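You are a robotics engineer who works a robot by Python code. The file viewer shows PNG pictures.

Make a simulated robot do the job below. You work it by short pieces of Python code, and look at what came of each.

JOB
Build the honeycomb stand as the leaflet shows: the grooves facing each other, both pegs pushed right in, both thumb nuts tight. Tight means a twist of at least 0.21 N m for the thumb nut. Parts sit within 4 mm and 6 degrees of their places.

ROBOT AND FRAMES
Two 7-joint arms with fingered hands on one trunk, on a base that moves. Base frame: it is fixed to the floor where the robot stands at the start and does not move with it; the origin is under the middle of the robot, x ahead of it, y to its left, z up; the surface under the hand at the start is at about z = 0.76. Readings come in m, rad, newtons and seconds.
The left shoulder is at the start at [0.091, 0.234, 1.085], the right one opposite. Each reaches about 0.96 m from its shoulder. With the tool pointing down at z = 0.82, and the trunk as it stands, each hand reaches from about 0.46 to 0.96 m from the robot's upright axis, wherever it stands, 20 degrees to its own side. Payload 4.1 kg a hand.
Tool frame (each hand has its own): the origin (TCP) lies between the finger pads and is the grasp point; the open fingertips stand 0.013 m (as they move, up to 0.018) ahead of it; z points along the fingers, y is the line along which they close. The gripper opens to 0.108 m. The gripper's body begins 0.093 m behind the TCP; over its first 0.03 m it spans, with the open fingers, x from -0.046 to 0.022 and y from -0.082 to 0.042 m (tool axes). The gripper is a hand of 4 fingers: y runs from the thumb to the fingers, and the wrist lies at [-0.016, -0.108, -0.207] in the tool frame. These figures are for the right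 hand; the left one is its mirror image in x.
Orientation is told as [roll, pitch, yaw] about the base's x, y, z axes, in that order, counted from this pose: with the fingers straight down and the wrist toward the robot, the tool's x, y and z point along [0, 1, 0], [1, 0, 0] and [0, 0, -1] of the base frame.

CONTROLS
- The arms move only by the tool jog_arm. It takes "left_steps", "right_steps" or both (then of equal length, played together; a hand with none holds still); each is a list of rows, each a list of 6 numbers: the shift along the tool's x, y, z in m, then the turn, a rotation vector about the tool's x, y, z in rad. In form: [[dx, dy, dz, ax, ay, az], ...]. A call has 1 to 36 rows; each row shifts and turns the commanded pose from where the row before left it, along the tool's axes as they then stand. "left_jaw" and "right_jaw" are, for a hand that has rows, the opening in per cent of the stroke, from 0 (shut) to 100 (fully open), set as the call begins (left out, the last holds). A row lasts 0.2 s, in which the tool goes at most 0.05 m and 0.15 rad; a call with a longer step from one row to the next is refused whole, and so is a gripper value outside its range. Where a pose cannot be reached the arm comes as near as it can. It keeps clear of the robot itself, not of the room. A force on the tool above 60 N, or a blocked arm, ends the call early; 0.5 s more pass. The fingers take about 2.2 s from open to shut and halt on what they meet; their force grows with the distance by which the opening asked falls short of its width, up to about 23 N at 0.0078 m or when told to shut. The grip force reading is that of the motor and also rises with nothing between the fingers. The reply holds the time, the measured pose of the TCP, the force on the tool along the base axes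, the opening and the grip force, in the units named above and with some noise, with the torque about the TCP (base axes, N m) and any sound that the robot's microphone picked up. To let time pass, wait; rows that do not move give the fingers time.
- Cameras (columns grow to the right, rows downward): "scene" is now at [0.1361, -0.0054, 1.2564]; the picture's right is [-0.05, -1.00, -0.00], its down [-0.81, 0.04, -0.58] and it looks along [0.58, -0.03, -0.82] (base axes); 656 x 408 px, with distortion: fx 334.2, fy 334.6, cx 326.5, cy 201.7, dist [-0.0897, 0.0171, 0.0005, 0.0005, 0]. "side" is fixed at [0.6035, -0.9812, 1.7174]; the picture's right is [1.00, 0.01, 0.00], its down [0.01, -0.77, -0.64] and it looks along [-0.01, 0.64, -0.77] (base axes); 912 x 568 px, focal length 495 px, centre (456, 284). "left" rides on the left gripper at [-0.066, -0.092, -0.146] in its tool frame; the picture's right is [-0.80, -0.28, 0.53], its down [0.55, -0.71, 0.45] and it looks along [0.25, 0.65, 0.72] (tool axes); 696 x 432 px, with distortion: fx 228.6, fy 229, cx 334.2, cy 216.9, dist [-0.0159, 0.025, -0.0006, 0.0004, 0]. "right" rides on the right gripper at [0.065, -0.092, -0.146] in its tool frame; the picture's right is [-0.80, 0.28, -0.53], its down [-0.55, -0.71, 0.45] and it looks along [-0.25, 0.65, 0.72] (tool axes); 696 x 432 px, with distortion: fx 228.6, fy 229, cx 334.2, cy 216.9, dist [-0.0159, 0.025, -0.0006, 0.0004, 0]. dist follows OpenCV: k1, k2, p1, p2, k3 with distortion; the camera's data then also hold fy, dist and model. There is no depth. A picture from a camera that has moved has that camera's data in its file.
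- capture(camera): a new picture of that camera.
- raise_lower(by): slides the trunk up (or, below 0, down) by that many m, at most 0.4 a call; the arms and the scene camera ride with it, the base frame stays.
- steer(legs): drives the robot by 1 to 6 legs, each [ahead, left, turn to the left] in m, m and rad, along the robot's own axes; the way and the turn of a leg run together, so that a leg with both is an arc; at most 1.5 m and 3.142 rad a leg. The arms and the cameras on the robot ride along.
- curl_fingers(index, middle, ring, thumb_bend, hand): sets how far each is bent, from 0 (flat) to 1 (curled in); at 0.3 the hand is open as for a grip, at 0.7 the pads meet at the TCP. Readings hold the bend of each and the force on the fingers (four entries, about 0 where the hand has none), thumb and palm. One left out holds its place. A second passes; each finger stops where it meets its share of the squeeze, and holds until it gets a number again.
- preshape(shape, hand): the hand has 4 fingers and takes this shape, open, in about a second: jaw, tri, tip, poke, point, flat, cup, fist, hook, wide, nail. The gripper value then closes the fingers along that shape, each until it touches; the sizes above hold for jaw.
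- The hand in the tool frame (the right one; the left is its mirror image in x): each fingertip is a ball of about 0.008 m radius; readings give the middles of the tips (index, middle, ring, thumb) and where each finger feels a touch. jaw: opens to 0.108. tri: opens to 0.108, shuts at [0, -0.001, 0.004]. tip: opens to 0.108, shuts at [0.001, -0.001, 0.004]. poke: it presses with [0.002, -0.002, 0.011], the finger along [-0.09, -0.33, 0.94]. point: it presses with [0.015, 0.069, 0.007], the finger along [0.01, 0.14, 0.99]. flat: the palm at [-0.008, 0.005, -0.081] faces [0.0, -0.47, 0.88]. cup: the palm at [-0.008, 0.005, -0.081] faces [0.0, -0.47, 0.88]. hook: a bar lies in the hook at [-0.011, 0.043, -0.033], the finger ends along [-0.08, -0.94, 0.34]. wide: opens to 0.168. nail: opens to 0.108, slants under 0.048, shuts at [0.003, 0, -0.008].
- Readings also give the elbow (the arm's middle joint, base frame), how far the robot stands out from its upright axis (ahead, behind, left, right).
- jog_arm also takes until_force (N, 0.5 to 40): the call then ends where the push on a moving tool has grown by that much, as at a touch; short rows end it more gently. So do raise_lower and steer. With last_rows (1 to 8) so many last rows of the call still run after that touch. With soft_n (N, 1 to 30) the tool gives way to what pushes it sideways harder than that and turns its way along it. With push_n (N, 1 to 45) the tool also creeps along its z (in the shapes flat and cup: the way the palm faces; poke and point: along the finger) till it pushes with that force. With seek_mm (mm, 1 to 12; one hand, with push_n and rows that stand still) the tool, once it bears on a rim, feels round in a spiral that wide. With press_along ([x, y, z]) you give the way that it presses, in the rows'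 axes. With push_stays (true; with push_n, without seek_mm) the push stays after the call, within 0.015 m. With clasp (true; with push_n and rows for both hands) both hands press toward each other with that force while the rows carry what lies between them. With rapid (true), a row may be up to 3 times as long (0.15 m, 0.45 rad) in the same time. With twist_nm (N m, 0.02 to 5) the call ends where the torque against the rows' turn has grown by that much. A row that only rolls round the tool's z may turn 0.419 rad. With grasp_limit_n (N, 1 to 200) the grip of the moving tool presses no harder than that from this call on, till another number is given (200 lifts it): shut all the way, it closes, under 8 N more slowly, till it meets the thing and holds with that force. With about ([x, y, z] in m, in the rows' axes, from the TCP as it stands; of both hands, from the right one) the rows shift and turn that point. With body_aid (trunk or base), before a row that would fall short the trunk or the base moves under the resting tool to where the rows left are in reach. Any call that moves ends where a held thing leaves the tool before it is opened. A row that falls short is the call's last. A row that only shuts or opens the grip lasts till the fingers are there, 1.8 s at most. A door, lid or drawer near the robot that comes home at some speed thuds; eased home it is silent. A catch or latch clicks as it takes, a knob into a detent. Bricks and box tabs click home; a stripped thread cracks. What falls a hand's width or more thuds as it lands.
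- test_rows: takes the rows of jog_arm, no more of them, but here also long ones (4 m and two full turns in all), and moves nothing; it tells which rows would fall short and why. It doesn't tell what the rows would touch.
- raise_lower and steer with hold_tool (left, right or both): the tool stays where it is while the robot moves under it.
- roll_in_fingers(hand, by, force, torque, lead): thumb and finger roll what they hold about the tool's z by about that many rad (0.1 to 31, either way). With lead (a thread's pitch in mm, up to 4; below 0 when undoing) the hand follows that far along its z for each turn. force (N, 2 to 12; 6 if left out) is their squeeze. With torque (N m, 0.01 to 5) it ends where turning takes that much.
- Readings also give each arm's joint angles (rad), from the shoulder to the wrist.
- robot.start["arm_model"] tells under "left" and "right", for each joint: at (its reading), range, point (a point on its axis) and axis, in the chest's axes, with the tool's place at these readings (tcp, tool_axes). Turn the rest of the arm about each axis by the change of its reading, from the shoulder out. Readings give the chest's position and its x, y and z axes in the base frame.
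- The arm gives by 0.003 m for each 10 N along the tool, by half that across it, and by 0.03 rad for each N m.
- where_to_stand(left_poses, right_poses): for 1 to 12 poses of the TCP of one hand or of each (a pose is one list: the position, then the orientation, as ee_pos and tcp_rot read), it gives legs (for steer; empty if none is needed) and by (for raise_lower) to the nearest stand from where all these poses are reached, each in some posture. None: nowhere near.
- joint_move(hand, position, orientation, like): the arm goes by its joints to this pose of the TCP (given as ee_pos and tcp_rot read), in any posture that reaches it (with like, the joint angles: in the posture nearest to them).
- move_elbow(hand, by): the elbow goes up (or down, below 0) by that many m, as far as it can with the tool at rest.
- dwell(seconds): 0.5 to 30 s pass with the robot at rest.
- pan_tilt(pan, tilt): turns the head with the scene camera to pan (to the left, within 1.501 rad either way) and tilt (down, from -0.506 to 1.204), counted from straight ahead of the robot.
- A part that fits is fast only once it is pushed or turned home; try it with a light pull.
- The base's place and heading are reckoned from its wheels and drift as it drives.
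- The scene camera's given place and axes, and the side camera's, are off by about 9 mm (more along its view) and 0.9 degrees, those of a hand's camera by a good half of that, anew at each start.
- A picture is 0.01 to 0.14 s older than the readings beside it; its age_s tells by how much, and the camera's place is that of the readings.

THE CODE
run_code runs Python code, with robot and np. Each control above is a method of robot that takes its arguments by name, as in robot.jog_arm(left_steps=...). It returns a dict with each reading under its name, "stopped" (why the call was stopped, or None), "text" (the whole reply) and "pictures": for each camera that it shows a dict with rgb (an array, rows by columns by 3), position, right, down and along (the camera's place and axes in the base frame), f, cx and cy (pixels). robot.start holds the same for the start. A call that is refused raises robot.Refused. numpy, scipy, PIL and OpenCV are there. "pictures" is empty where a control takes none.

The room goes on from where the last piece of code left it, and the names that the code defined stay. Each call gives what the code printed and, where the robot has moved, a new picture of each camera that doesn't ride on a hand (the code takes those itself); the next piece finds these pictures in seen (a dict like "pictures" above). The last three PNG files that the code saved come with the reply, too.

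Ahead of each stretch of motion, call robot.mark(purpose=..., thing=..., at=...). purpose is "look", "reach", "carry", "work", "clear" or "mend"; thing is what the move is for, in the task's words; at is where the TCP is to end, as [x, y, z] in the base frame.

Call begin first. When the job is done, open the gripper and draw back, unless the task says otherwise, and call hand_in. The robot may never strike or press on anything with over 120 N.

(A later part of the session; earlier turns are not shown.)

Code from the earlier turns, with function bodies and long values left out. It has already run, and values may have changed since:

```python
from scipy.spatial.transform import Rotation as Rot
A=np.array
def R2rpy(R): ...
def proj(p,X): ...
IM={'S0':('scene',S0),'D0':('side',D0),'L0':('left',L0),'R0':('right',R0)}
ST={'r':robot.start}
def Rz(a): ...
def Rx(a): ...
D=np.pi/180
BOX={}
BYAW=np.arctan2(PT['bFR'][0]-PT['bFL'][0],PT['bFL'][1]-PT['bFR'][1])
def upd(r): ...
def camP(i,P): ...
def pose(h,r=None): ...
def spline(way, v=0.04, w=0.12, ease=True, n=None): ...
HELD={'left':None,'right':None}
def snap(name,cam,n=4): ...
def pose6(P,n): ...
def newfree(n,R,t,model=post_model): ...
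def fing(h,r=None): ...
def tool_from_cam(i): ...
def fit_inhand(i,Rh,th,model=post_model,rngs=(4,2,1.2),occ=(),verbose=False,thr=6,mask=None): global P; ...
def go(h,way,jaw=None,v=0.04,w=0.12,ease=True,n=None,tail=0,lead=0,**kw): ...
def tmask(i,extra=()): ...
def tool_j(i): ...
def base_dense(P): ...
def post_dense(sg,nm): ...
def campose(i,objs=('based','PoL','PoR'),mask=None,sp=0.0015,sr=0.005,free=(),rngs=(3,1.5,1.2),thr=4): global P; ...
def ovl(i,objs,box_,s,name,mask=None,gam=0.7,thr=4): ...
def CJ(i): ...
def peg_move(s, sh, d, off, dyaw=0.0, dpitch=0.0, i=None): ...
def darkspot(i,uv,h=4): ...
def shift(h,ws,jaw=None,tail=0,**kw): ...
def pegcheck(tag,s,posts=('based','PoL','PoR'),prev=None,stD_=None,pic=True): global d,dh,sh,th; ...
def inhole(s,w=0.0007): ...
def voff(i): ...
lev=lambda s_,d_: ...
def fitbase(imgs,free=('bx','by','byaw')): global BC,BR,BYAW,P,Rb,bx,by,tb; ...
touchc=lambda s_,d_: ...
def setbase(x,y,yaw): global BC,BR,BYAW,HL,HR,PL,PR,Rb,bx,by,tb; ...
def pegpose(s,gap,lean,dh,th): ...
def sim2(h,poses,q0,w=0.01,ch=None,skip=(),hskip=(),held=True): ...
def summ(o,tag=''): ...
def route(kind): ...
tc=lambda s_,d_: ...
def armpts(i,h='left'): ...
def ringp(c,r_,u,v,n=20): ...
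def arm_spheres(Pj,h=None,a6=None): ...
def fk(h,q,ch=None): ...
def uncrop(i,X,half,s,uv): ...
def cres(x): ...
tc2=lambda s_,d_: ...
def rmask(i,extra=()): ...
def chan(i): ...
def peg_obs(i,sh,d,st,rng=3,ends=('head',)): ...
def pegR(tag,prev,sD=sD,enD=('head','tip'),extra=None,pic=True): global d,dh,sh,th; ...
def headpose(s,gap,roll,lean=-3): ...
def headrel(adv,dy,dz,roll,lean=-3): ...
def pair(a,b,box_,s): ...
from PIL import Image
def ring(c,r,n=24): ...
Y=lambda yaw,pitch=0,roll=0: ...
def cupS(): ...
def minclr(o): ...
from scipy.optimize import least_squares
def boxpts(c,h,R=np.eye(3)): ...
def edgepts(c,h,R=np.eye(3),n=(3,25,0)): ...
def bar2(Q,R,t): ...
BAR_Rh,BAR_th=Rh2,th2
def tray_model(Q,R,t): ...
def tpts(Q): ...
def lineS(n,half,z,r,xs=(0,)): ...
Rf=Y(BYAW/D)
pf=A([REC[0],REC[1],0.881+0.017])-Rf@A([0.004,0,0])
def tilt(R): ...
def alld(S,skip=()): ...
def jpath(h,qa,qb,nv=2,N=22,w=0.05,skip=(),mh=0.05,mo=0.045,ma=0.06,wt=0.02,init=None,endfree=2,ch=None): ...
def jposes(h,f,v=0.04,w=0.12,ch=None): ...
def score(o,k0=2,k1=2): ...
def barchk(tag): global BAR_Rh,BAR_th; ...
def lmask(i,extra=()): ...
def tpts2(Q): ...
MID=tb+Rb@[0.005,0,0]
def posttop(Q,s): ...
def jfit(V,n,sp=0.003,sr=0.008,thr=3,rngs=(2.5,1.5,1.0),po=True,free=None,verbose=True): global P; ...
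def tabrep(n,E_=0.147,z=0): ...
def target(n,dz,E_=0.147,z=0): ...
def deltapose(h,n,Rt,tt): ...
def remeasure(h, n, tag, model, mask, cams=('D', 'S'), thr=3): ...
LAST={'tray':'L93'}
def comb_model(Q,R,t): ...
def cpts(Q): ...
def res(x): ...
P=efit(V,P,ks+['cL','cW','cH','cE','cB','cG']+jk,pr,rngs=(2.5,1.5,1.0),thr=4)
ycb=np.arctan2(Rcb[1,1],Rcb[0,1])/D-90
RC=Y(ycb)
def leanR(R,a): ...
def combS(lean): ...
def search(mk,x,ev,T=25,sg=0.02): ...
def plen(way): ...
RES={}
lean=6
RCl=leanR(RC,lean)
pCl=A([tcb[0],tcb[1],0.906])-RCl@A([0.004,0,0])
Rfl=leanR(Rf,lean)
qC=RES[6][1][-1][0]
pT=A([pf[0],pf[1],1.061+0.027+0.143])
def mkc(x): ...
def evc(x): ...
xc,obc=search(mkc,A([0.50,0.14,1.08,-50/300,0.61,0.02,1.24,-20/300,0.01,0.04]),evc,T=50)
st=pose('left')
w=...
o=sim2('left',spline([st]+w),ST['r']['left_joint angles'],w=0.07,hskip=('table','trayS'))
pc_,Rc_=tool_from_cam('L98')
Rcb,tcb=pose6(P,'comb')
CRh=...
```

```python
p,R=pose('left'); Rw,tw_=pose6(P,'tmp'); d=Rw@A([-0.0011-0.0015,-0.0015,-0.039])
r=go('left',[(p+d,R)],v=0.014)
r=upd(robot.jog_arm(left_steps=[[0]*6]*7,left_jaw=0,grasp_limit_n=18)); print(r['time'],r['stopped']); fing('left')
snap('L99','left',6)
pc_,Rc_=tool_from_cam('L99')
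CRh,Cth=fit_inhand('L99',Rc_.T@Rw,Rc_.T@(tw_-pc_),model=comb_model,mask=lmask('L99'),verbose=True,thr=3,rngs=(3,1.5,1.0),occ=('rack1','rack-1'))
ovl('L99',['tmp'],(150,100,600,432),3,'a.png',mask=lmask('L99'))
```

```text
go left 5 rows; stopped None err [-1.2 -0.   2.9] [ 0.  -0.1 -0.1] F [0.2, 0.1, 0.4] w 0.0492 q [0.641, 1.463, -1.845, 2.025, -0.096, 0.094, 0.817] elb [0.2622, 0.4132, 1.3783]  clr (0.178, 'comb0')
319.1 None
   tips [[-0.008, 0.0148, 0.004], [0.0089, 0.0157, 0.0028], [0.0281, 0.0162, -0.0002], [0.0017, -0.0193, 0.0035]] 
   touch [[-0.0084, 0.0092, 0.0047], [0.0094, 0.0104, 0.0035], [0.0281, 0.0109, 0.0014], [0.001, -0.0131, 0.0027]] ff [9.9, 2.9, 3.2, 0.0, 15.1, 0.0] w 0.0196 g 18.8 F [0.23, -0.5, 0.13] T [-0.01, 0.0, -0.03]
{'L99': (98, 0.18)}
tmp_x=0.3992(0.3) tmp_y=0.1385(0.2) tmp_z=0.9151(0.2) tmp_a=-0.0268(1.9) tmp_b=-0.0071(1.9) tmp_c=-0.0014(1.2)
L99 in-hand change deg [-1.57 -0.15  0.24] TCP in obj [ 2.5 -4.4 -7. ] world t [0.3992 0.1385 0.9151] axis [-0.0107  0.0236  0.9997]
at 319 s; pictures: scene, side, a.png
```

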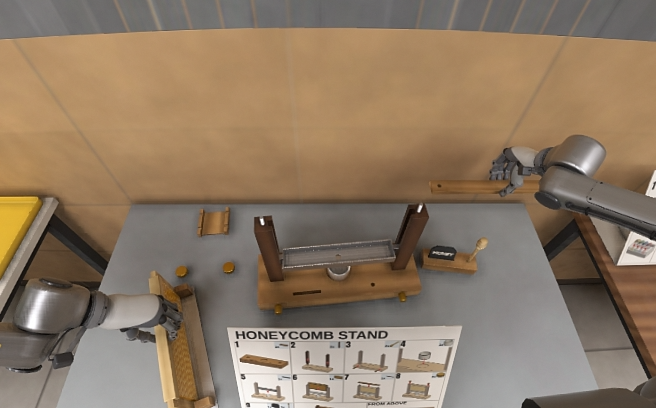

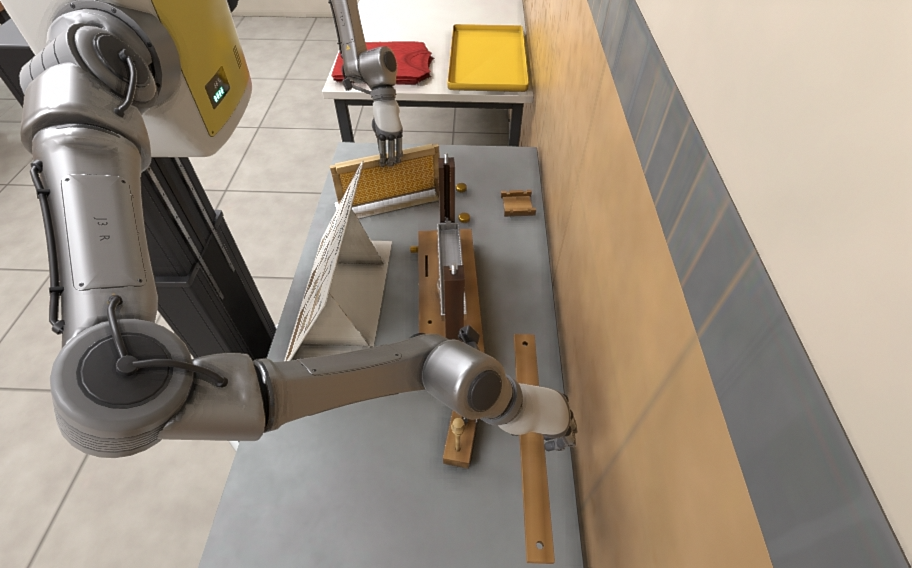

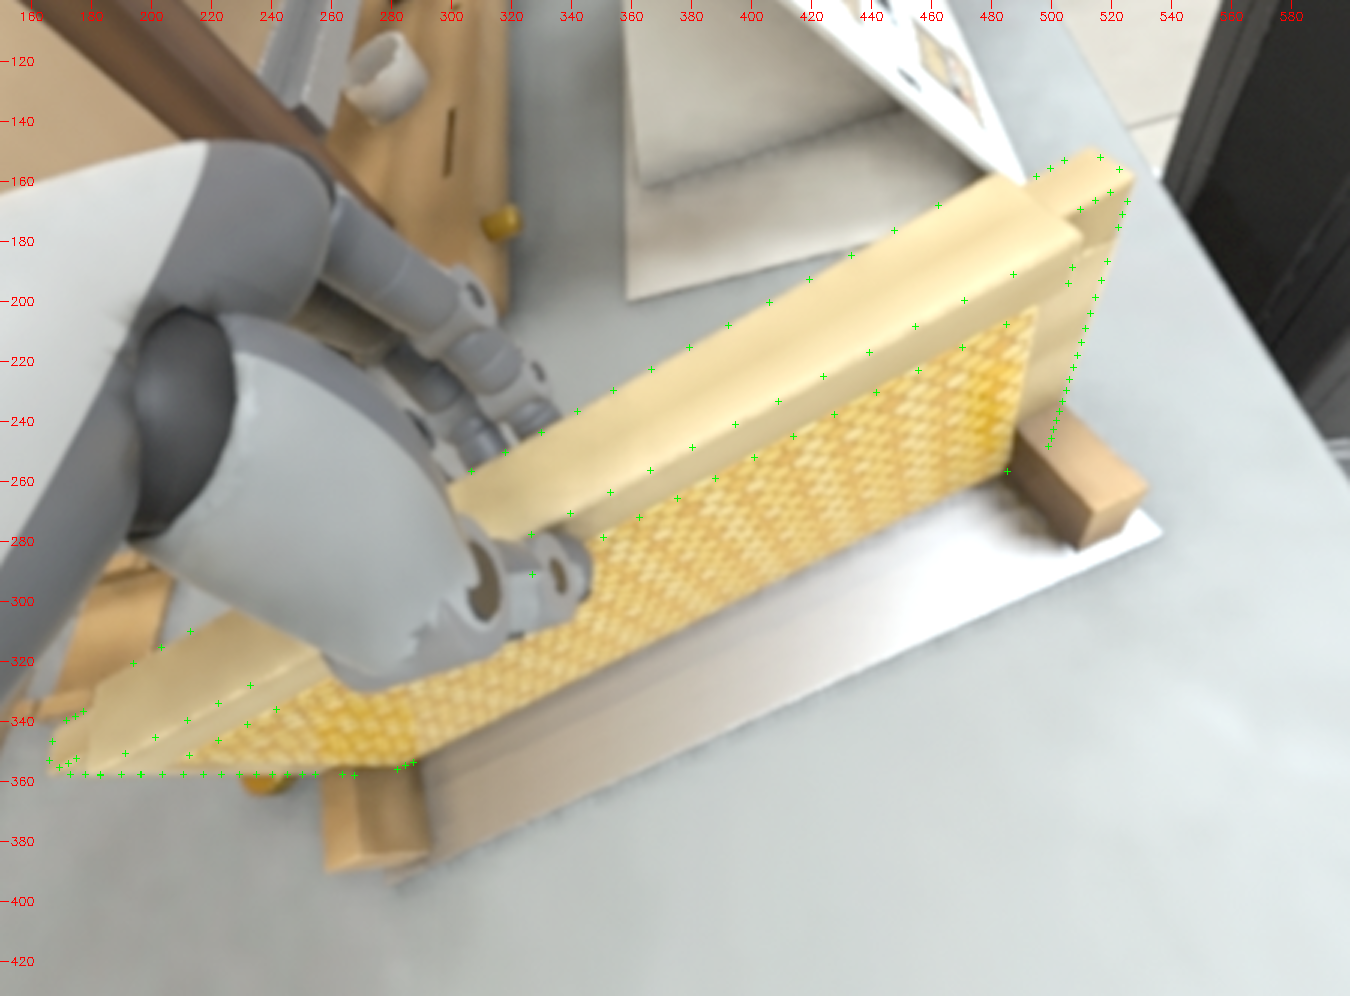

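```python
robot.mark(purpose='carry',thing='comb frame',at=[float(pf[0]),float(pf[1]),1.054])
p,R=pose('left'); e=Rw@A([0.0015,0,0])
r=shift('left',[e*0.5+[0,0,0.004],e*0.5+[0,0,0.008],[0,0,0.012],[0,0,0.016],[0,0,0.016],[0,0,0.012],[0,0,0.006]],tail=0); fing('left'); print(r['left_joint angles'])
snap('L100','left',6)
CRh,Cth=fit_inhand('L100',CRh,Cth,model=comb_model,mask=lmask('L100'),verbose=True,thr=3,rngs=(3,1.5,1.0))
ovl('L100',['tmp'],(150,100,600,432),3,'a.png',mask=lmask('L100'))
```

```text
shift left moved [ 0.9 -1.8 71.7] stopped None F [-0.3, -0.3, -8.4] T [-0.01, 0.04, 0.04] w 0.0189 
   tips [[-0.0081, 0.0154, 0.0052], [0.0095, 0.0164, 0.0032], [0.0284, 0.0158, 0.0008], [0.0017, -0.0193, 0.0035]] 
   touch [[-0.008, 0.0109, 0.005], [0.0103, 0.0099, 0.0024], [0.0272, 0.0103, 0.0011], [0.001, -0.0144, 0.0031]] ff [9.3, 2.7, 2.4, 0.1, 14.5, 0.0] w 0.0189 g 18.2 F [-0.3, -0.3, -8.4] T [-0.01, 0.04, 0.04]
[0.941, 1.604, -2.093, 2.183, -0.161, 0.103, 0.934]
{'L100': (82, 0.46)}
tmp_x=0.3945(0.3) tmp_y=0.1321(0.2) tmp_z=0.9839(0.2) tmp_a=0.0477(1.6) tmp_b=-0.0194(2.0) tmp_c=0.0179(1.3)
L100 in-hand change deg [ 2.06  2.   -1.25] TCP in obj [ 0.3  1.3 -3. ] world t [0.3945 0.1321 0.9839] axis [-0.0284 -0.025   0.9993]
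at 322 s; pictures: scene, side, a.png
```

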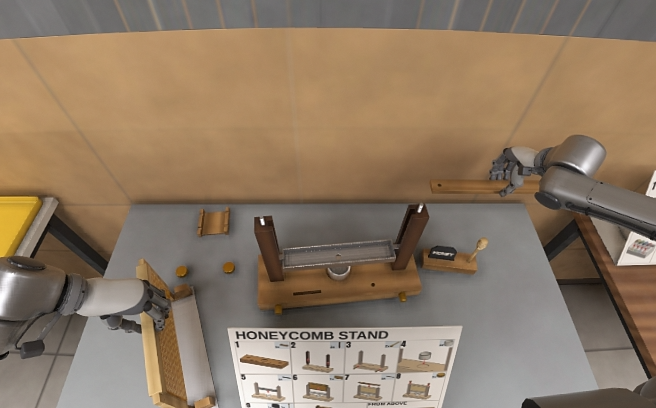

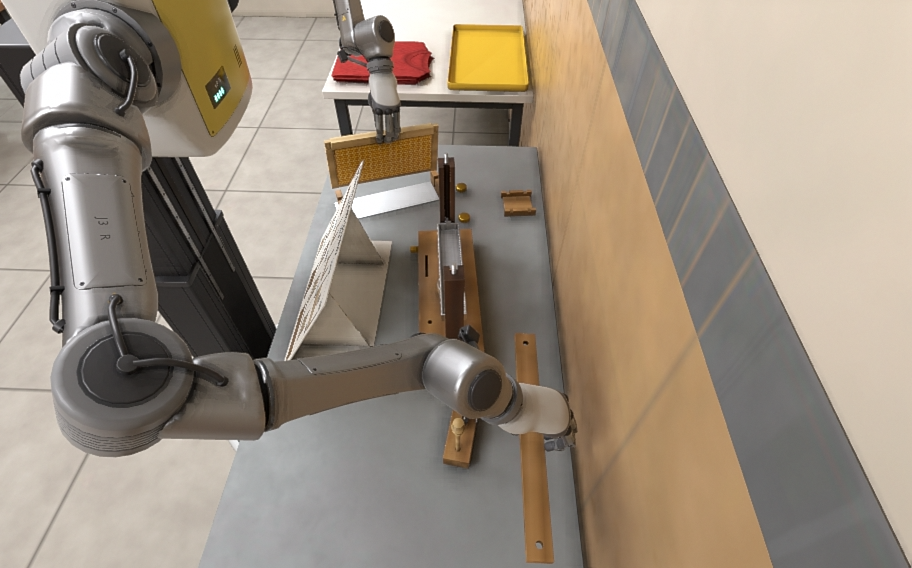

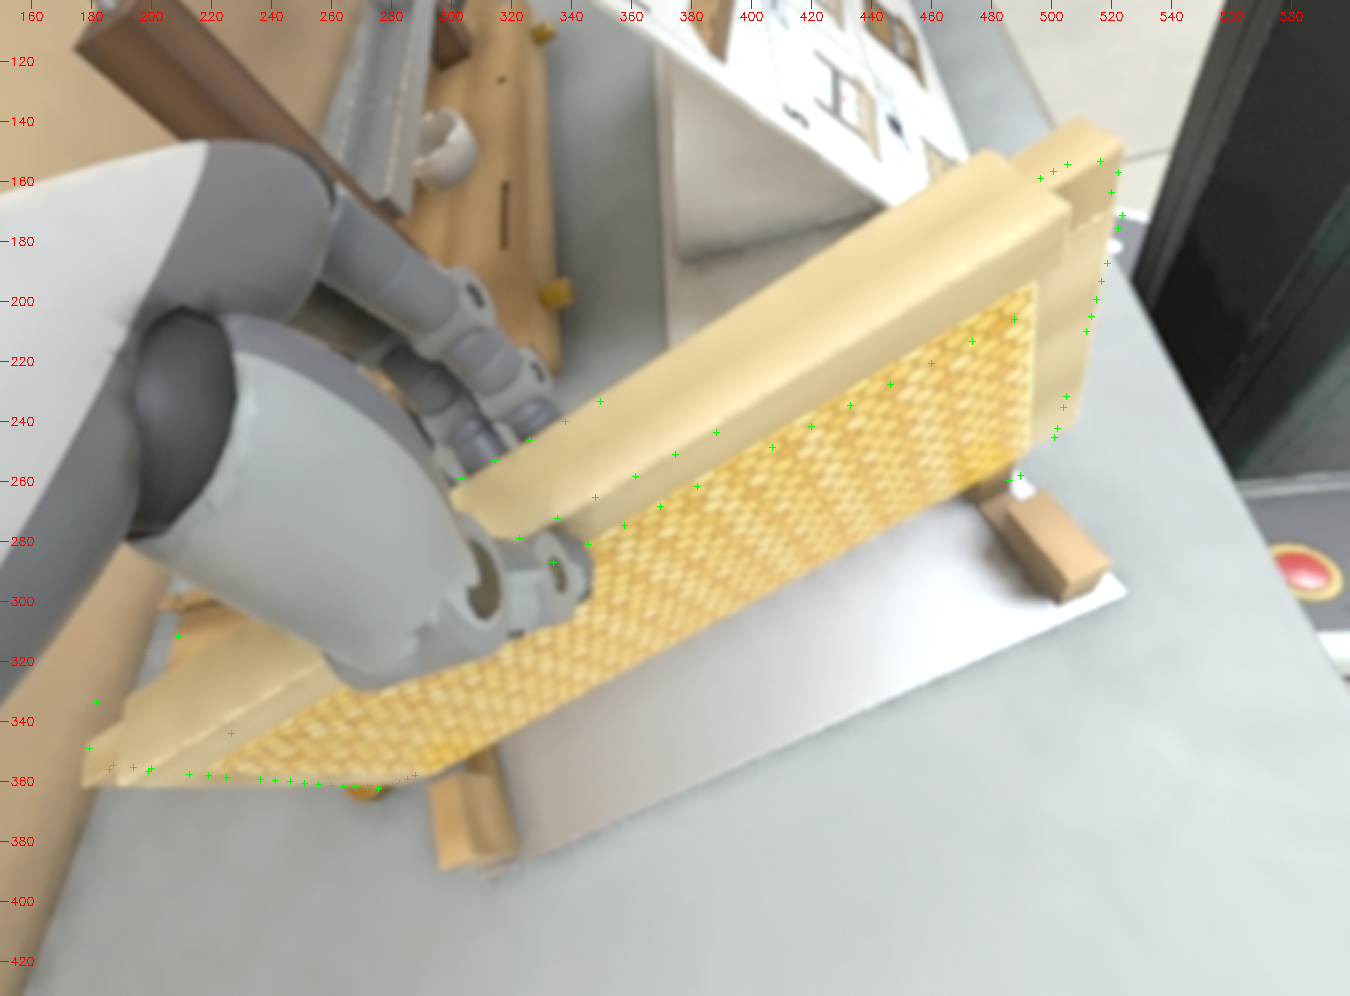

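```python
def cornerfit(i,obs,ptsf,R0,t0):
    def res(x):
        R=Rot.from_rotvec(x[:3]).as_matrix()@R0; return np.concatenate([proj(camP(i,P),R@A(ptsf[k])+t0+x[3:])[0]-uv for k,uv in obs.items()])
    s=least_squares(res,np.zeros(6),x_scale=0.001); print(np.round(s.fun,1)); return Rot.from_rotvec(s.x[:3]).as_matrix()@R0,t0+s.x[3:]
cp_=cpts(P); cp_.update(nB=[-0.006,-0.151,-0.150])
Rw,tw_=cornerfit('L100',dict(rNl=(509.5,138.5),nLug=(524.3,148),rN=(479.5,149),nTop=(506.5,166.5),fLug=(177,362),rFl=(178.5,348.5),nB=(509,240.5)),cp_,*pose6(P,'tmp'))
pc_,Rc_=tool_from_cam('L100')
CRh,Cth=fit_inhand('L100',Rc_.T@Rw,Rc_.T@(tw_-pc_),model=comb_model,mask=lmask('L100'),verbose=True,thr=3,rngs=(1.5,1.5,1.0))
ovl('L100',['tmp'],(150,100,600,432),3,'a.png',mask=lmask('L100'))
print('touch in comb frame',np.round([(CRh.T@(A(t)-Cth))*1e3 for t in ST['r']['left_touch']],1))
print('CG in tool',CRh@[0,0,-0.075]+Cth)
```

```text
[-0.6 -1.3  1.4 -1.  -1.5 -1.1  0.7  2.1  0.3  0.9  0.8 -0.9 -1.7  2.1]
{'L100': (114, 0.2)}
tmp_x=0.3992(0.2) tmp_y=0.1367(0.2) tmp_z=0.9867(0.1) tmp_a=0.0071(1.4) tmp_b=-0.0039(1.2) tmp_c=0.0006(0.8)
L100 in-hand change deg [ 0.3   0.35 -0.07] TCP in obj [ 2.8 -4.4 -6.1] world t [0.3992 0.1367 0.9867] axis [0.0543 0.0253 0.9982]
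touch in comb frame [[ 13.5 -12.8 -10.7]
 [ 12.9   5.6  -8.9]
 [ 13.6  22.5  -8.4]
 [-11.6  -3.2  -9.1]]
CG in tool [ 0.0074 -0.0026  0.0687]
at 322 s; pictures: a.png
```

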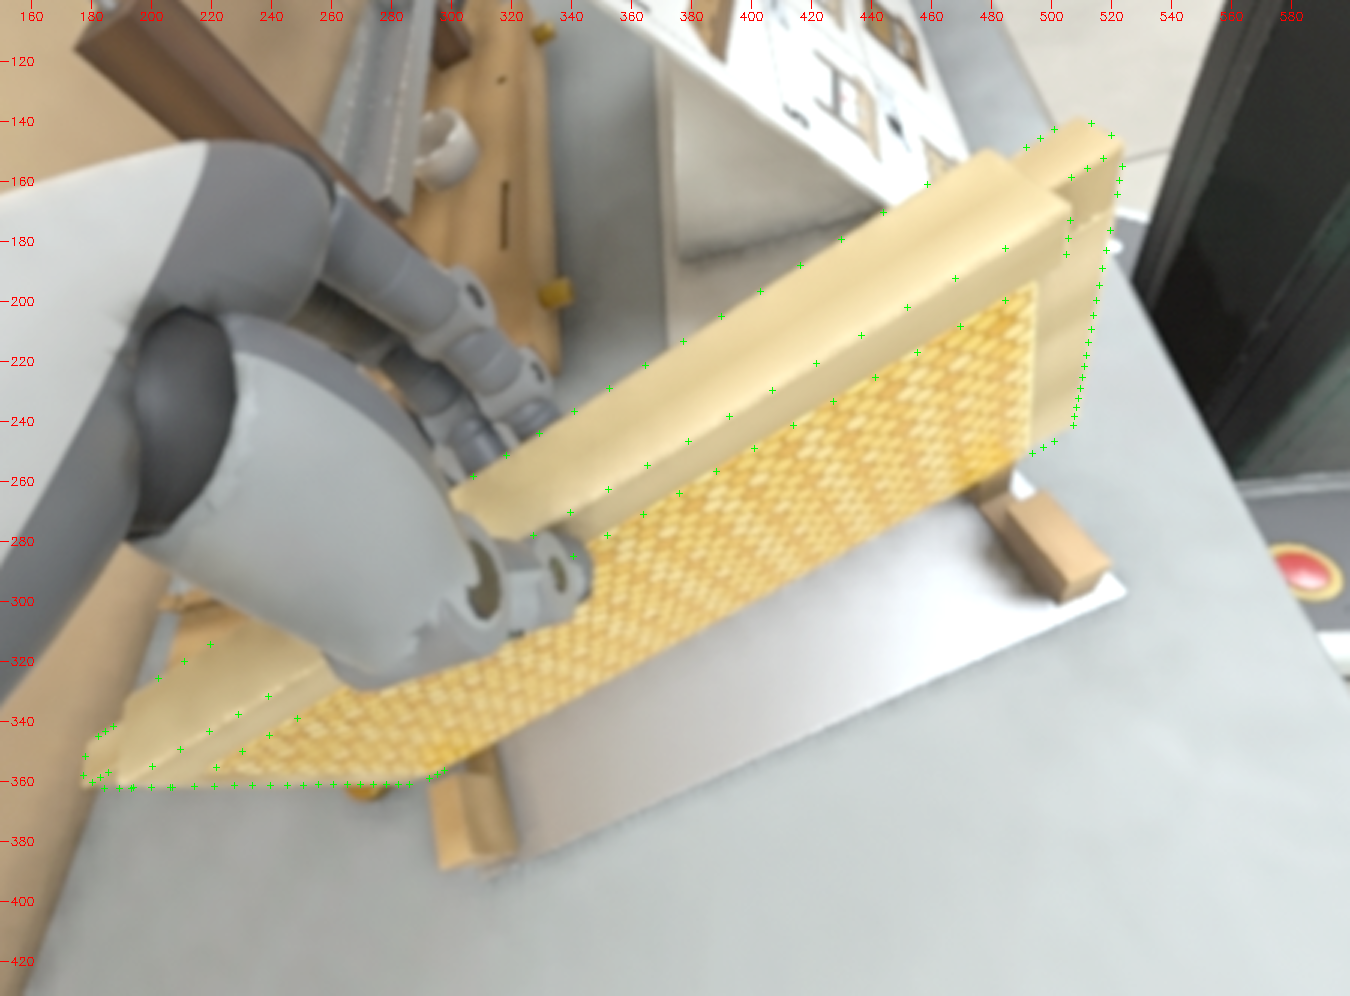

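```python
def combHeld(Rh,th):
    S=np.r_[A([[0,y,z,0.013] for y in np.linspace(-0.138,0.138,11) for z in(-0.012,-0.137)]),A([[0,s*0.138,z,0.013] for s in(-1,1) for z in (-0.037,-0.062,-0.087,-0.112)]),A([[0,s*0.145,-0.144,0.008] for s in(-1,1)])]
    S[:,:3]=S[:,:3]@Rh.T+th; return S
HELD['left']=combHeld(CRh,Cth); BOX.pop('comb0',None)
st=pose('left'); qC=A(ST['r']['left_joint angles']); Rw,tw_=pose6(P,'tmp')
ycur=np.arctan2(Rw[1,1],Rw[0,1])-np.pi/2; RT=Rz(BYAW-ycur)@st[1]; Rw2=RT@CRh
# bottom centre over the middle of the stand, lowest corner 30 mm over the post tops
bc=RT@(CRh@[0,0,-0.150]+Cth); low=min((RT@(CRh@[0,s*0.151,-0.150]+Cth))[2] for s in(-1,1))
pT=A([MID[0]+0.0008-bc[0],MID[1]-bc[1],1.061+0.030-low]); print(pT,np.round(A(R2rpy(RT))/D,1),bc,low)
def Ryw(a): return Rz(a*D-BYAW)@RT
def mkc(x): return [st,(A(x[0:3]),Ryw(x[3]*300)),(A(x[4:7]),Ryw(x[7]*300)),(pT+[x[8],x[9],0.025],RT),(pT,RT)]
def evc(x):
    w=mkc(x); o=sim2('left',spline(w),qC,w=0.025,hskip=('table','combst','rack1','rack-1')); return score(o,1,3)-1*plen(w)-0.2*max(0,o[-1][0][2]+1.8),o
xc,obc=search(mkc,A([0.52,0.15,1.06,-48/300,0.66,0.03,1.26,-18/300,0.04,0.05]),evc,T=70)
for (p,R),t in zip(spline(mkc(xc)),obc): print(np.round(p,3),np.round(A(R2rpy(R))/D),np.round(t[0],2),t[3],t[4])
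```

```text
[ 0.5831 -0.2455  1.2441] [-6.  -0.1  2.6] [-0.0019 -0.0045 -0.144 ] -0.1530554908922602
32 [0.506, 0.145, 1.029, -0.146, 0.645, 0.038, 1.266, -0.076, 0.018, 0.043]
-0.70 21 arm (0.231, 'wall', 11) hand (0.126, 'easel', 0) held (0.008, 'studL', 20) bad [] marg 0.09 dq 0.36 q [ 1.97  0.63 -1.82  2.34  1.   -1.26  2.37] elb [0.51 0.09 1.6 ]
[0.41  0.136 0.985] [ -6.  -0. -67.] [ 0.96  1.6  -2.08  2.16 -0.13  0.1   0.97] (0.126, 'easel') (0.098, 'easel')
[0.436 0.141 0.993] [ -6.  -0. -62.] [ 0.98  1.6  -2.05  2.15 -0.07  0.08  1.01] (0.143, 'easel') (0.093, 'easel')
[0.466 0.144 1.005] [ -6.  -0. -55.] [ 1.01  1.61 -2.03  2.15 -0.01  0.04  1.08] (0.167, 'easel') (0.086, 'easel')
[0.493 0.145 1.02 ] [ -6.  -0. -49.] [ 1.06  1.61 -2.02  2.16  0.04 -0.02  1.15] (0.176, 'postL') (0.079, 'easel')
[0.517 0.145 1.039] [ -6.  -0. -44.] [ 1.16  1.61 -2.07  2.17  0.1  -0.06  1.21] (0.175, 'postL') (0.08, 'easel')
[0.541 0.14  1.068] [ -6.  -0. -41.] [ 1.38  1.6  -2.22  2.19  0.22 -0.08  1.2 ] (0.175, 'postL') (0.088, 'easel')
[0.565 0.131 1.105] [ -6.  -0. -38.] [ 1.59  1.59 -2.33  2.25  0.5  -0.15  1.06] (0.178, 'postL') (0.102, 'easel')
[0.588 0.118 1.146] [ -6.  -0. -36.] [ 1.67  1.6  -2.24  2.31  0.86 -0.28  0.85] (0.181, 'postL') (0.076, 'postL')
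[0.608 0.103 1.186] [ -6.  -0. -33.] [ 1.76  1.59 -2.18  2.32  1.03 -0.37  0.82] (0.17, 'wall') (0.047, 'postL')
[0.626 0.085 1.222] [ -6.  -0. -30.] [ 1.85  1.56 -2.14  2.32  1.13 -0.45  0.86] (0.153, 'wall') (0.036, 'postL')
[0.638 0.066 1.25 ] [ -6.  -0. -28.] [ 1.91  1.52 -2.11  2.32  1.16 -0.51  0.94] (0.141, 'wall') (0.032, 'studL')
[0.644 0.045 1.265] [ -6.  -0. -25.] [ 1.92  1.48 -2.07  2.33  1.13 -0.57  1.06] (0.135, 'wall') (0.043, 'studL')
[0.644 0.023 1.267] [ -6.  -0. -21.] [ 1.91  1.44 -2.04  2.35  1.03 -0.63  1.25] (0.135, 'wall') (0.05, 'studL')
[ 0.641 -0.009  1.268] [ -6.  -0. -17.] [ 1.89  1.36 -2.    2.38  0.94 -0.73  1.46] (0.139, 'wall') (0.056, 'studL')
[ 0.635 -0.047  1.268] [ -6.  -0. -13.] [ 1.89  1.26 -1.97  2.41  0.88 -0.84  1.66] (0.146, 'wall') (0.059, 'studL')
[ 0.627 -0.089  1.269] [-6. -0. -9.] [ 1.91  1.14 -1.93  2.42  0.87 -0.95  1.85] (0.154, 'wall') (0.059, 'studL')
[ 0.619 -0.132  1.269] [-6. -0. -5.] [ 1.94  1.01 -1.9   2.42  0.9  -1.06  2.01] (0.164, 'wall') (0.055, 'studL')
[ 0.609 -0.172  1.269] [-6. -0. -1.] [ 1.97  0.88 -1.86  2.4   0.96 -1.15  2.16] (0.174, 'wall') (0.044, 'studL')
[ 0.6   -0.207  1.268] [-6. -0.  3.] [ 1.99  0.76 -1.83  2.37  1.02 -1.22  2.27] (0.182, 'wall') (0.034, 'studL')
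[ 0.59  -0.232  1.254] [-6. -0.  3.] [ 1.98  0.68 -1.82  2.35  1.01 -1.25  2.33] (0.192, 'wall') (0.014, 'studL')
[ 0.583 -0.246  1.244] [-6. -0.  3.] [ 1.97  0.63 -1.82  2.34  1.   -1.26  2.37] (0.192, 'studL') (0.008, 'studL')
at 322 s; pictures: none, as the robot has not moved
```

```python
cands=[]
for a in ((0.50,0.15,1.01,-44),(0.49,0.15,1.03,-44),(0.51,0.15,1.02,-42)):
  for b_ in ((0.59,0.14,1.11,-26),(0.60,0.14,1.13,-22),(0.61,0.14,1.12,-28)):
    for c_ in ((0.65,0.07,1.255,-14),(0.66,0.08,1.26,-10)):
        way=[st,(A(a[:3]),Ryw(a[3])),(A(b_[:3]),Ryw(b_[3])),(A(c_[:3]),Ryw(c_[3])),(pT+[0.025,0.06,0.028],RT),(pT,RT)]
        o=sim2('left',spline(way),qC,w=0.025,hskip=('table','combst','rack1','rack-1')); cands.append((score(o,1,3),a,b_,c_,o,way))
cands.sort(key=lambda t:-t[0])
for t in cands[:5]: summ(t[4][:-3],str(t[:4])); print('    end',np.round(t[4][-1][0],2))
for (p,R),t in zip(spline(cands[0][5]),cands[0][4]): print(np.round(p,3),np.round(A(R2rpy(R))/D),np.round(t[0],2),t[3],t[4])
```

```text
(np.float64(0.8102522906916594), (0.5, 0.15, 1.01, -44), (0.6, 0.14, 1.13, -22), (0.66, 0.08, 1.26, -10)) 19 arm (0.232, 'wall', 11) hand (0.125, 'easel', 0) held (0.047, 'postL', 9) bad [] marg 0.10 dq 0.18 q [ 2.01  0.87 -1.9   2.39  0.98 -1.14  2.2 ] elb [0.48 0.17 1.63]
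    end [ 2.01  0.63 -1.85  2.34  1.   -1.23  2.39]
(np.float64(0.8097813533846814), (0.49, 0.15, 1.03, -44), (0.6, 0.14, 1.13, -22), (0.66, 0.08, 1.26, -10)) 19 arm (0.232, 'wall', 11) hand (0.124, 'easel', 0) held (0.045, 'postL', 9) bad [] marg 0.10 dq 0.18 q [ 2.01  0.86 -1.9   2.39  0.98 -1.14  2.21] elb [0.48 0.17 1.63]
    end [ 2.01  0.62 -1.86  2.34  1.   -1.23  2.39]
(np.float64(0.7945928060714744), (0.51, 0.15, 1.02, -42), (0.6, 0.14, 1.13, -22), (0.66, 0.08, 1.26, -10)) 19 arm (0.232, 'wall', 11) hand (0.125, 'easel', 0) held (0.046, 'postL', 9) bad [] marg 0.10 dq 0.19 q [ 2.01  0.87 -1.9   2.39  0.98 -1.14  2.21] elb [0.48 0.17 1.63]
    end [ 2.01  0.62 -1.86  2.34  1.   -1.23  2.39]
(np.float64(0.7639620084970875), (0.5, 0.15, 1.01, -44), (0.59, 0.14, 1.11, -26), (0.66, 0.08, 1.26, -10)) 19 arm (0.232, 'wall', 11) hand (0.125, 'easel', 0) held (0.044, 'postL', 9) bad [] marg 0.10 dq 0.19 q [ 2.01  0.87 -1.9   2.39  0.98 -1.14  2.2 ] elb [0.48 0.17 1.63]
    end [ 2.    0.63 -1.85  2.34  1.   -1.23  2.38]
(np.float64(0.7580579440119408), (0.49, 0.15, 1.03, -44), (0.61, 0.14, 1.12, -28), (0.66, 0.08, 1.26, -10)) 19 arm (0.231, 'wall', 11) hand (0.124, 'easel', 0) held (0.047, 'studL', 18) bad [] marg 0.10 dq 0.20 q [ 2.    0.87 -1.89  2.39  0.98 -1.15  2.2 ] elb [0.48 0.17 1.62]
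    end [ 2.    0.63 -1.85  2.34  1.   -1.24  2.38]
[0.409 0.136 0.982] [ -6.  -0. -67.] [ 0.94  1.6  -2.06  2.16 -0.12  0.1   0.96] (0.125, 'easel') (0.098, 'easel')
[0.433 0.142 0.985] [ -6.  -0. -61.] [ 0.92  1.6  -2.    2.15 -0.06  0.07  0.99] (0.142, 'easel') (0.094, 'easel')
[0.461 0.147 0.994] [ -6.  -0. -55.] [ 0.91  1.6  -1.95  2.14  0.    0.03  1.05] (0.166, 'easel') (0.089, 'easel')
[0.489 0.15  1.005] [ -6.  -0. -48.] [ 0.92  1.6  -1.9   2.14  0.06 -0.03  1.11] (0.181, 'postL') (0.083, 'easel')
[0.516 0.15  1.02 ] [ -6.  -0. -42.] [ 0.98  1.6  -1.9   2.15  0.12 -0.09  1.18] (0.18, 'postL') (0.084, 'easel')
[0.543 0.148 1.046] [ -6.  -0. -37.] [ 1.12  1.6  -1.98  2.18  0.21 -0.15  1.22] (0.181, 'postL') (0.098, 'easel')
[0.568 0.145 1.08 ] [ -6.  -0. -31.] [ 1.3   1.61 -2.07  2.21  0.34 -0.22  1.24] (0.189, 'postL') (0.099, 'postL')
[0.591 0.142 1.115] [ -6.  -0. -26.] [ 1.46  1.62 -2.13  2.25  0.48 -0.31  1.25] (0.19, 'wall') (0.076, 'postL')
[0.611 0.137 1.149] [ -6.  -0. -22.] [ 1.6   1.61 -2.16  2.27  0.63 -0.38  1.23] (0.171, 'wall') (0.063, 'postL')
[0.631 0.125 1.19 ] [ -6.  -0. -19.] [ 1.74  1.6  -2.17  2.29  0.81 -0.46  1.2 ] (0.152, 'wall') (0.047, 'postL')
[0.648 0.109 1.23 ] [ -6.  -0. -16.] [ 1.85  1.56 -2.16  2.29  0.95 -0.55  1.2 ] (0.135, 'wall') (0.05, 'postL')
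[0.659 0.089 1.256] [ -6.  -0. -13.] [ 1.91  1.52 -2.12  2.3   1.   -0.62  1.27] (0.126, 'wall') (0.066, 'studL')
[0.659 0.067 1.262] [ -6.  -0. -10.] [ 1.91  1.48 -2.1   2.32  0.96 -0.69  1.39] (0.125, 'wall') (0.069, 'studL')
[0.656 0.036 1.265] [-6. -0. -8.] [ 1.91  1.42 -2.07  2.35  0.92 -0.76  1.53] (0.129, 'wall') (0.072, 'studL')
[ 0.65  -0.001  1.267] [-6. -0. -6.] [ 1.92  1.33 -2.04  2.38  0.89 -0.84  1.68] (0.135, 'wall') (0.074, 'studL')
[ 0.642 -0.043  1.269] [-6. -0. -4.] [ 1.93  1.23 -2.    2.41  0.88 -0.92  1.83] (0.143, 'wall') (0.072, 'studL')
[ 0.633 -0.087  1.271] [-6. -0. -2.] [ 1.96  1.11 -1.97  2.42  0.89 -1.01  1.97] (0.152, 'wall') (0.065, 'studL')
[ 0.623 -0.13   1.272] [-6. -0. -0.] [ 1.98  0.98 -1.93  2.41  0.93 -1.08  2.1 ] (0.162, 'wall') (0.057, 'studL')
[ 0.612 -0.17   1.272] [-6. -0.  2.] [ 2.01  0.87 -1.9   2.39  0.98 -1.14  2.2 ] (0.171, 'wall') (0.047, 'studL')
[ 0.601 -0.205  1.268] [-6. -0.  3.] [ 2.02  0.76 -1.87  2.37  1.02 -1.18  2.28] (0.181, 'wall') (0.035, 'studL')
[ 0.59  -0.231  1.253] [-6. -0.  3.] [ 2.01  0.68 -1.86  2.35  1.01 -1.21  2.35] (0.192, 'studL') (0.013, 'studL')
[ 0.583 -0.246  1.244] [-6. -0.  3.] [ 2.01  0.63 -1.85  2.34  1.   -1.23  2.39] (0.192, 'studL') (0.008, 'studL')
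at 322 s; pictures: none, as the robot has not moved
```

```python
way=cands[0][5][1:-2]+[(pT+[0.02,0.05,0.03],RT),(pT+[0,0,0.008],RT)]
r=go('left',way,v=0.03,w=0.09,lead=1,tail=2,jaw=0,grasp_limit_n=22); fing('left')
snap('L101','left',6); snap('D101','side',6); snap('S101','scene',6); barchk('101')
CRh2,Cth2=fit_inhand('L101',CRh,Cth,model=comb_model,mask=lmask('L101'),verbose=True,thr=3,rngs=(3,1.5,1.0))
ovl('L101',['tmp','PoL','PoR','based'],(150,100,600,432),3,'a.png',mask=lmask('L101'))
```

```text
go left 32 rows; stopped None err [ 0.6  0.7 -0.8] [-0.2 -0.  -0. ] F [0.5, -0.1, -8.1] w 0.0183 q [1.983, 0.648, -1.815, 2.365, 1.002, -1.269, 2.374] elb [0.5117, 0.0958, 1.615]  clr (0.255, 'wall')
   tips [[-0.0092, 0.0144, 0.004], [0.01, 0.0161, 0.0022], [0.028, 0.0149, 0.0013], [0.0017, -0.0193, 0.0035]] 
   touch [[-0.0092, 0.0106, 0.0035], [0.009, 0.0099, 0.0018], [0.0277, 0.0098, 0.0011], [0.0013, -0.0139, 0.0026]] ff [11.7, 3.9, 3.0, 0.1, 18.7, 0.0] w 0.0183 g 22.6 F [0.14, -0.06, -8.33] T [-0.03, -0.05, -0.01]
  bar holes px [136.9 150.7] [474.1 354. ] w 0.0326 ff [4.6, 1.8, 1.7, 0.1, 8.1, 0.1] tips [[0.0088, 0.0205, 0.0039], [-0.0081, 0.0208, 0.0043], [-0.0277, 0.0206, -0.0001], [-0.0021, -0.0267, 0.0028]]
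{'L101': (107, 0.2)}
tmp_x=0.5803(0.1) tmp_y=-0.2418(0.3) tmp_z=1.2566(0.1) tmp_a=-0.0119(1.7) tmp_b=0.0069(1.2) tmp_c=-0.0071(1.1)
L101 in-hand change deg [ 0.47 -0.66  0.36] TCP in obj [ 2.9 -3.7 -5.2] world t [ 0.5803 -0.2418  1.2566] axis [-0.0006  0.0743  0.9972]
at 329 s; pictures: scene, side, a.png
```

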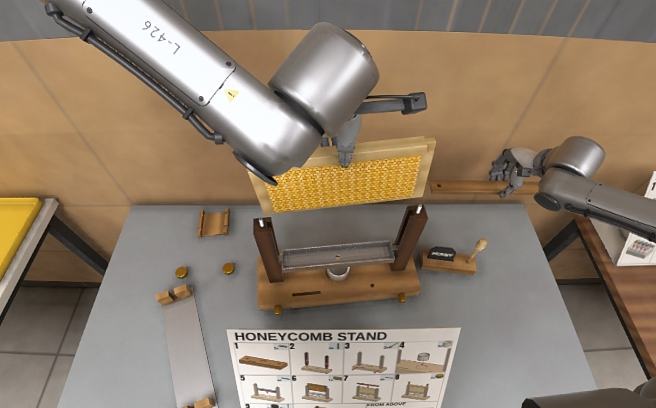

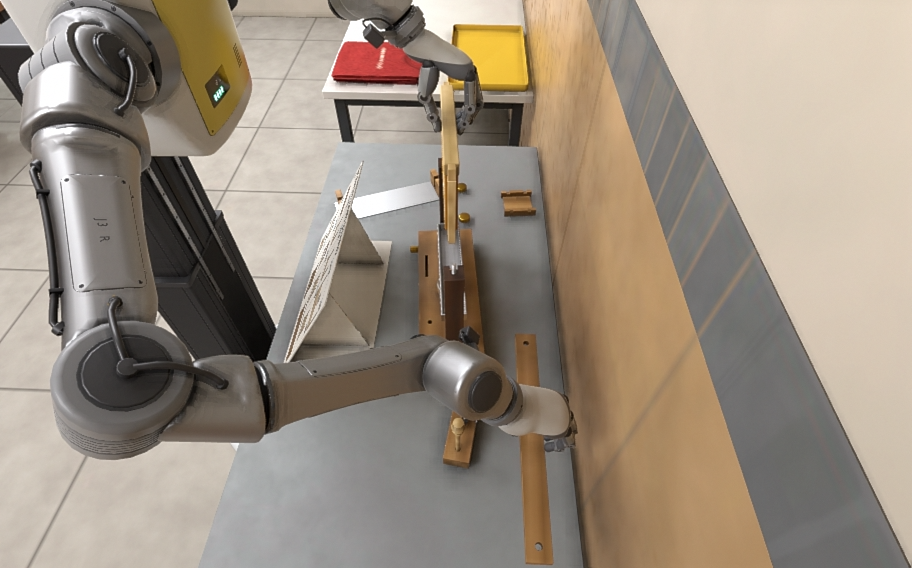

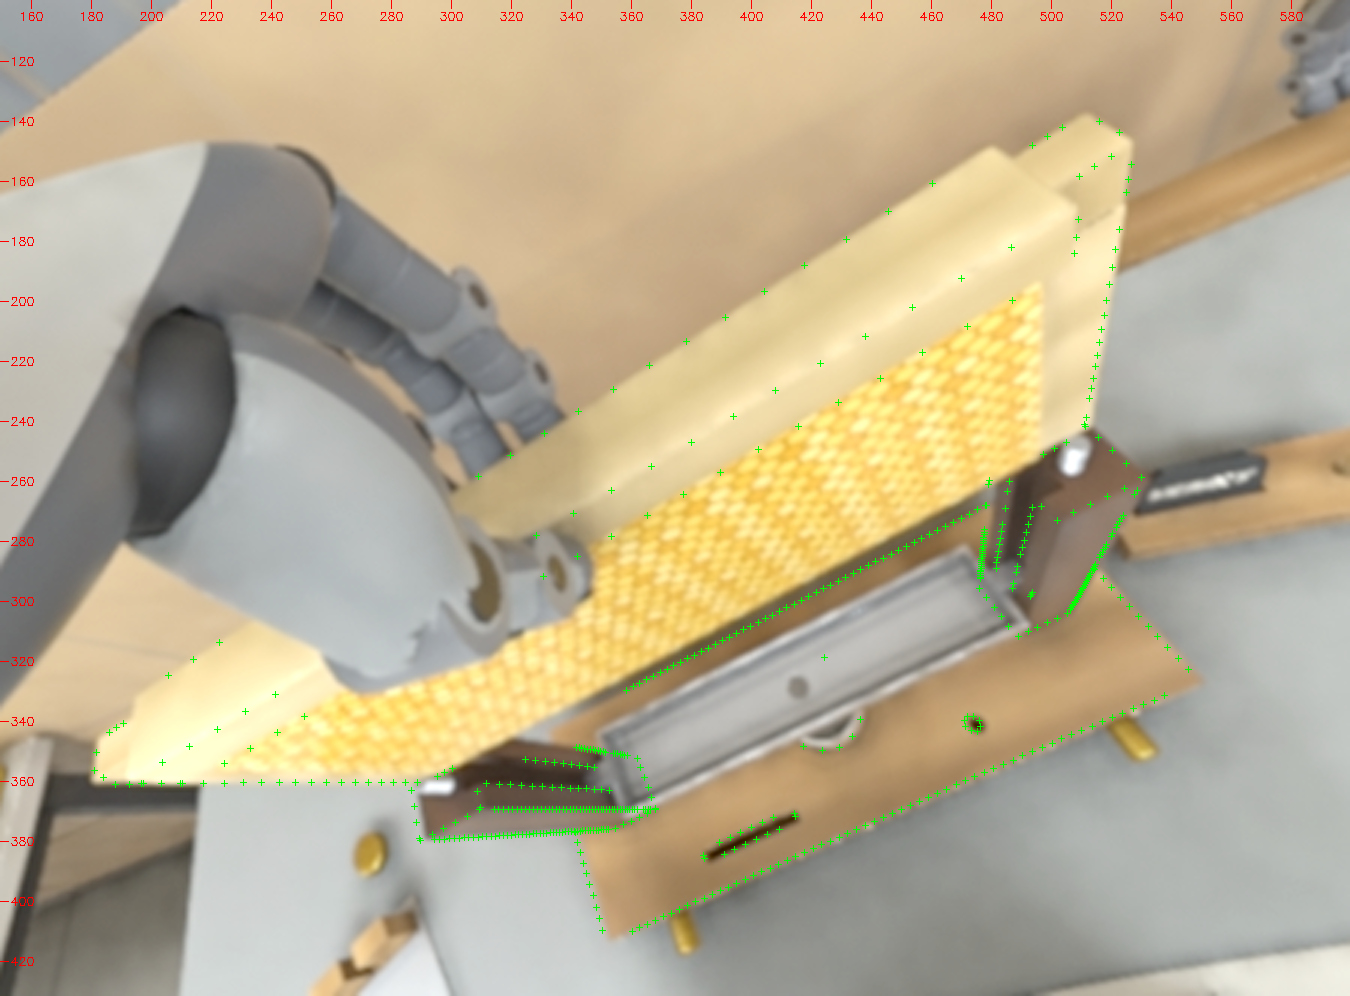

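```python
newfree('comb',*pose6(P,'tmp'),comb_model)
OB=['comb','based','PoL','PoR']; OC=['easel','gus1','gus2','cup','trayS']
for c in 'DS':
    for k in range(6): P[f'j{c}101_{k}']=P[f'j{c}96_{k}']
jfit({'L101':(OB,OC,lmask('L101'))},'comb'); tabrep('comb',0.151,-0.150)
jfit({'L101':(OB,OC,lmask('L101')),'D101':(OB,OC),'S101':(OB,OC)},'comb',free='xyzabc'); tabrep('comb',0.151,-0.150); LAST['comb']='L101'
ovl('D101',OB,(425,150,485,300),7,'a.png'); ovl('S101',OB,(235,125,450,260),6,'b.png')
```

```text
{'L101': (564, 0.14)}
comb_x=0.5802(1.0) comb_y=-0.2377(1.0) comb_z=1.2573(0.4) comb_a=-0.0122(2.4) comb_b=0.0034(2.6) comb_c=-0.0071(1.1) PoLdx=0.0001(0.2) PoLdy=0.0003(0.4) PoLda=-0.0002(2.3) PoLdb=0.0024(2.4) PoLdc=-0.0042(3.0) PoRdx=0.0005(0.2) PoRdy=-0.0001(0.3) PoRda=-0.0004(2.2) PoRdb=0.0017(2.4) PoRdc=0.0023(3.1)
{'L101': [-1.8, 0.1, 0.9, -1.4, -1.6, -1.6]}
  tab-groove (x,y,z mm) L [ 1.27 -1.56 33.91] R [-4.12 -0.04 59.95] rot [-4.94  0.48 -0.99]
{'L101': (563, 0.14), 'D101': (357, 0.15), 'S101': (629, 0.18)}
comb_x=0.5809(0.7) comb_y=-0.2395(0.6) comb_z=1.2571(0.3) comb_a=-0.0063(1.5) comb_b=0.0057(1.8) comb_c=-0.0039(0.8) PoLdx=0.0001(0.2) PoLdy=0.0004(0.2) PoLda=-0.0005(1.5) PoLdb=0.0034(1.7) PoLdc=0.0031(2.6) PoRdx=0.0005(0.2) PoRdy=-0.0003(0.2) PoRda=-0.0003(1.5) PoRdb=0.0011(1.7) PoRdc=0.0003(2.8)
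{'L101': [-0.9, -0.7, 1.0, -2.7, -2.5, -0.5], 'D101': [1.9, 0.1, -2.2, -0.0, -1.4, 0.8], 'S101': [-0.3, -1.5, 0.4, -1.0, 0.1, -1.1]}
  tab-groove (x,y,z mm) L [ 0.65 -2.54 34.5 ] R [-3.22 -0.86 58.73] rot [-4.6   0.58 -0.81]
at 329 s; pictures: a.png, b.png
```

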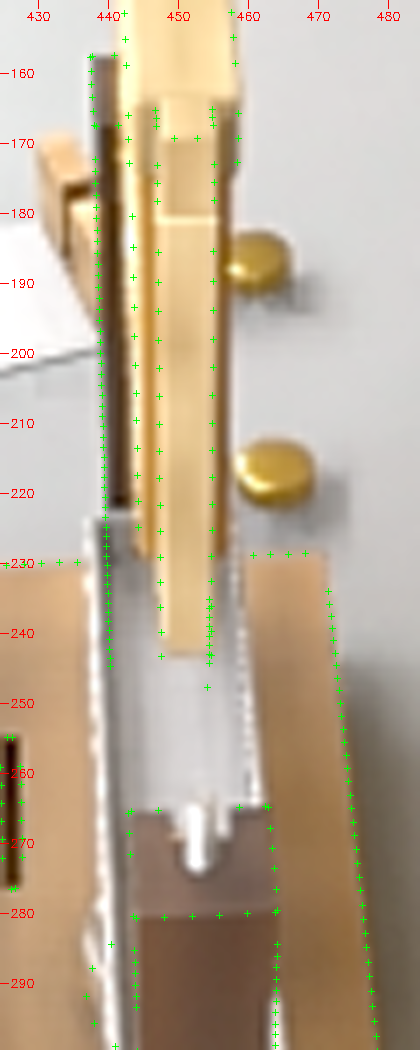

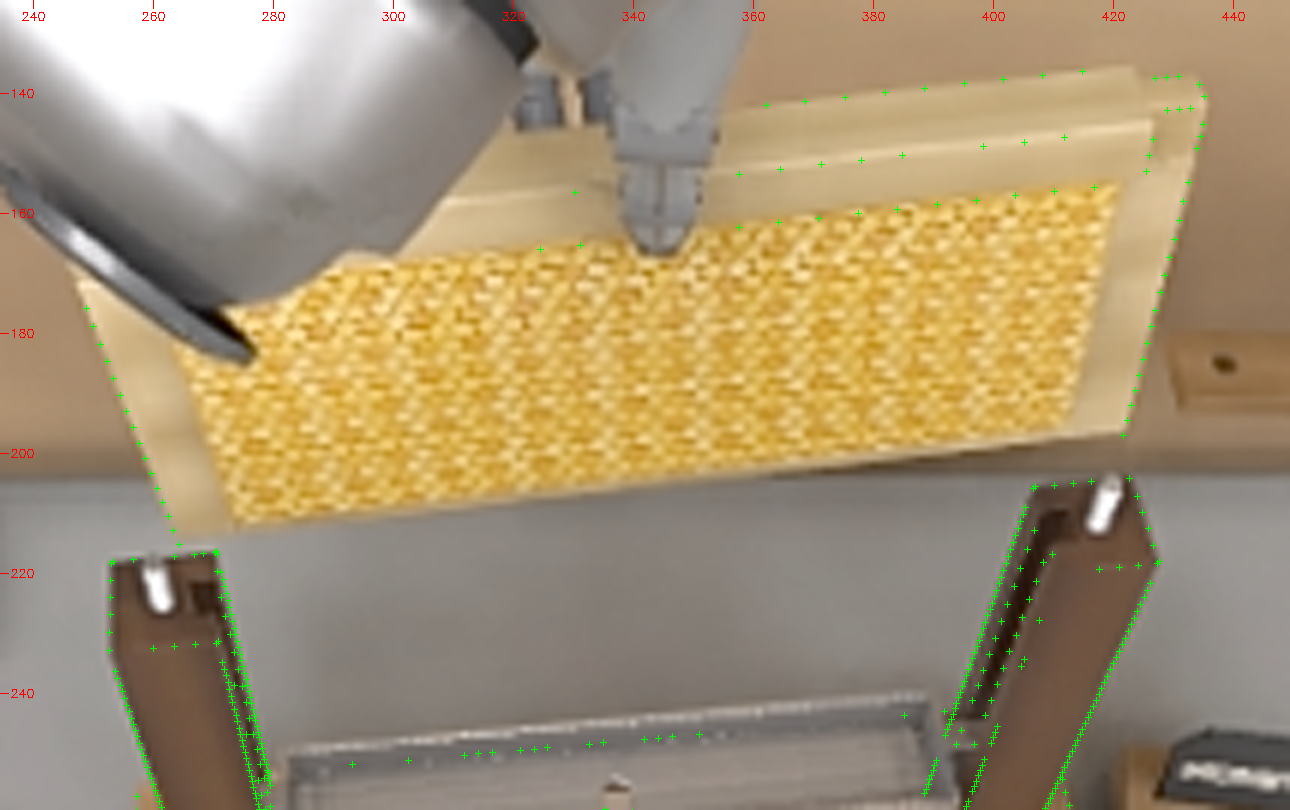

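```python
def combtarget(zl,yl=-0.001,tiltdeg=None):
    R0,mid=target('comb',0); R,t=pose6(P,'comb'); a=Rot.from_matrix(R0.T@R).as_rotvec()[0] if tiltdeg is None else tiltdeg*D
    Rt=R0@Rx(a); tl,Rl=posttop(P,'L'); g=tl+Rl@[0,-0.009,0]+R0@[0,yl,zl]
    return Rt,g-Rt@[0,0.151,-0.150]
Rt,tt=combtarget(0.004); pg,Rg=deltapose('left','comb',Rt,tt); p,R=pose('left'); print(pg-p)
r=go('left',[(pg+[0,0,0.018],Rg),(pg,Rg)],v=0.009,tail=1)
remeasure('left','comb','102',comb_model,lmask); tabrep('comb',0.151,-0.150)
ovl('D102',OB,(425,150,485,300),7,'a.png'); ovl('S102',OB,(235,125,450,260),6,'b.png'); ovl('L102',OB,(150,100,600,432),3,'c.png',mask=lmask('L102'))
```

```text
[-0.0003  0.0016 -0.0305]
  go left 7 rows; stopped None err [-1.6 -1.2  1.4] [0.2 0.2 0.1] F [0.0, 0.2, -7.9] w 0.0183 q [1.932, 0.609, -1.857, 2.36, 0.925, -1.297, 2.435] elb [0.5226, 0.0875, 1.5908]  clr (0.242, 'wall')
{'L102': (537, 0.16), 'D102': (346, 0.14), 'S102': (610, 0.16)}
comb_x=0.5797(0.6) comb_y=-0.2387(0.6) comb_z=1.2266(0.3) comb_a=-0.0059(1.5) comb_b=0.0035(1.9) comb_c=-0.0072(0.8) PoLdx=0.0002(0.2) PoLdy=0.0003(0.2) PoLda=-0.0004(1.5) PoLdb=0.0031(1.7) PoLdc=0.0042(2.7) PoRdx=0.0005(0.2) PoRdy=-0.0001(0.2) PoRda=-0.0004(1.5) PoRdb=0.0016(1.7) PoRdc=-0.0002(2.7)
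{'L102': [-0.4, -0.3, 2.4, -2.5, 1.3, -1.4], 'D102': [2.1, 0.1, -2.5, -0.1, -1.6, 0.8], 'S102': [-0.8, -1.8, 0.8, -1.5, 0.5, -1.8]}
  in-hand change deg [ 0.16 -0.14  0.32] mm [-0.2  0.1  0.1]
  tab-groove (x,y,z mm) L [-1.26 -1.96  3.73] R [-2.   -0.48 28.64] rot [-4.73  0.3  -0.16]
at 331 s; pictures: scene, side, a.png, b.png, c.png
```

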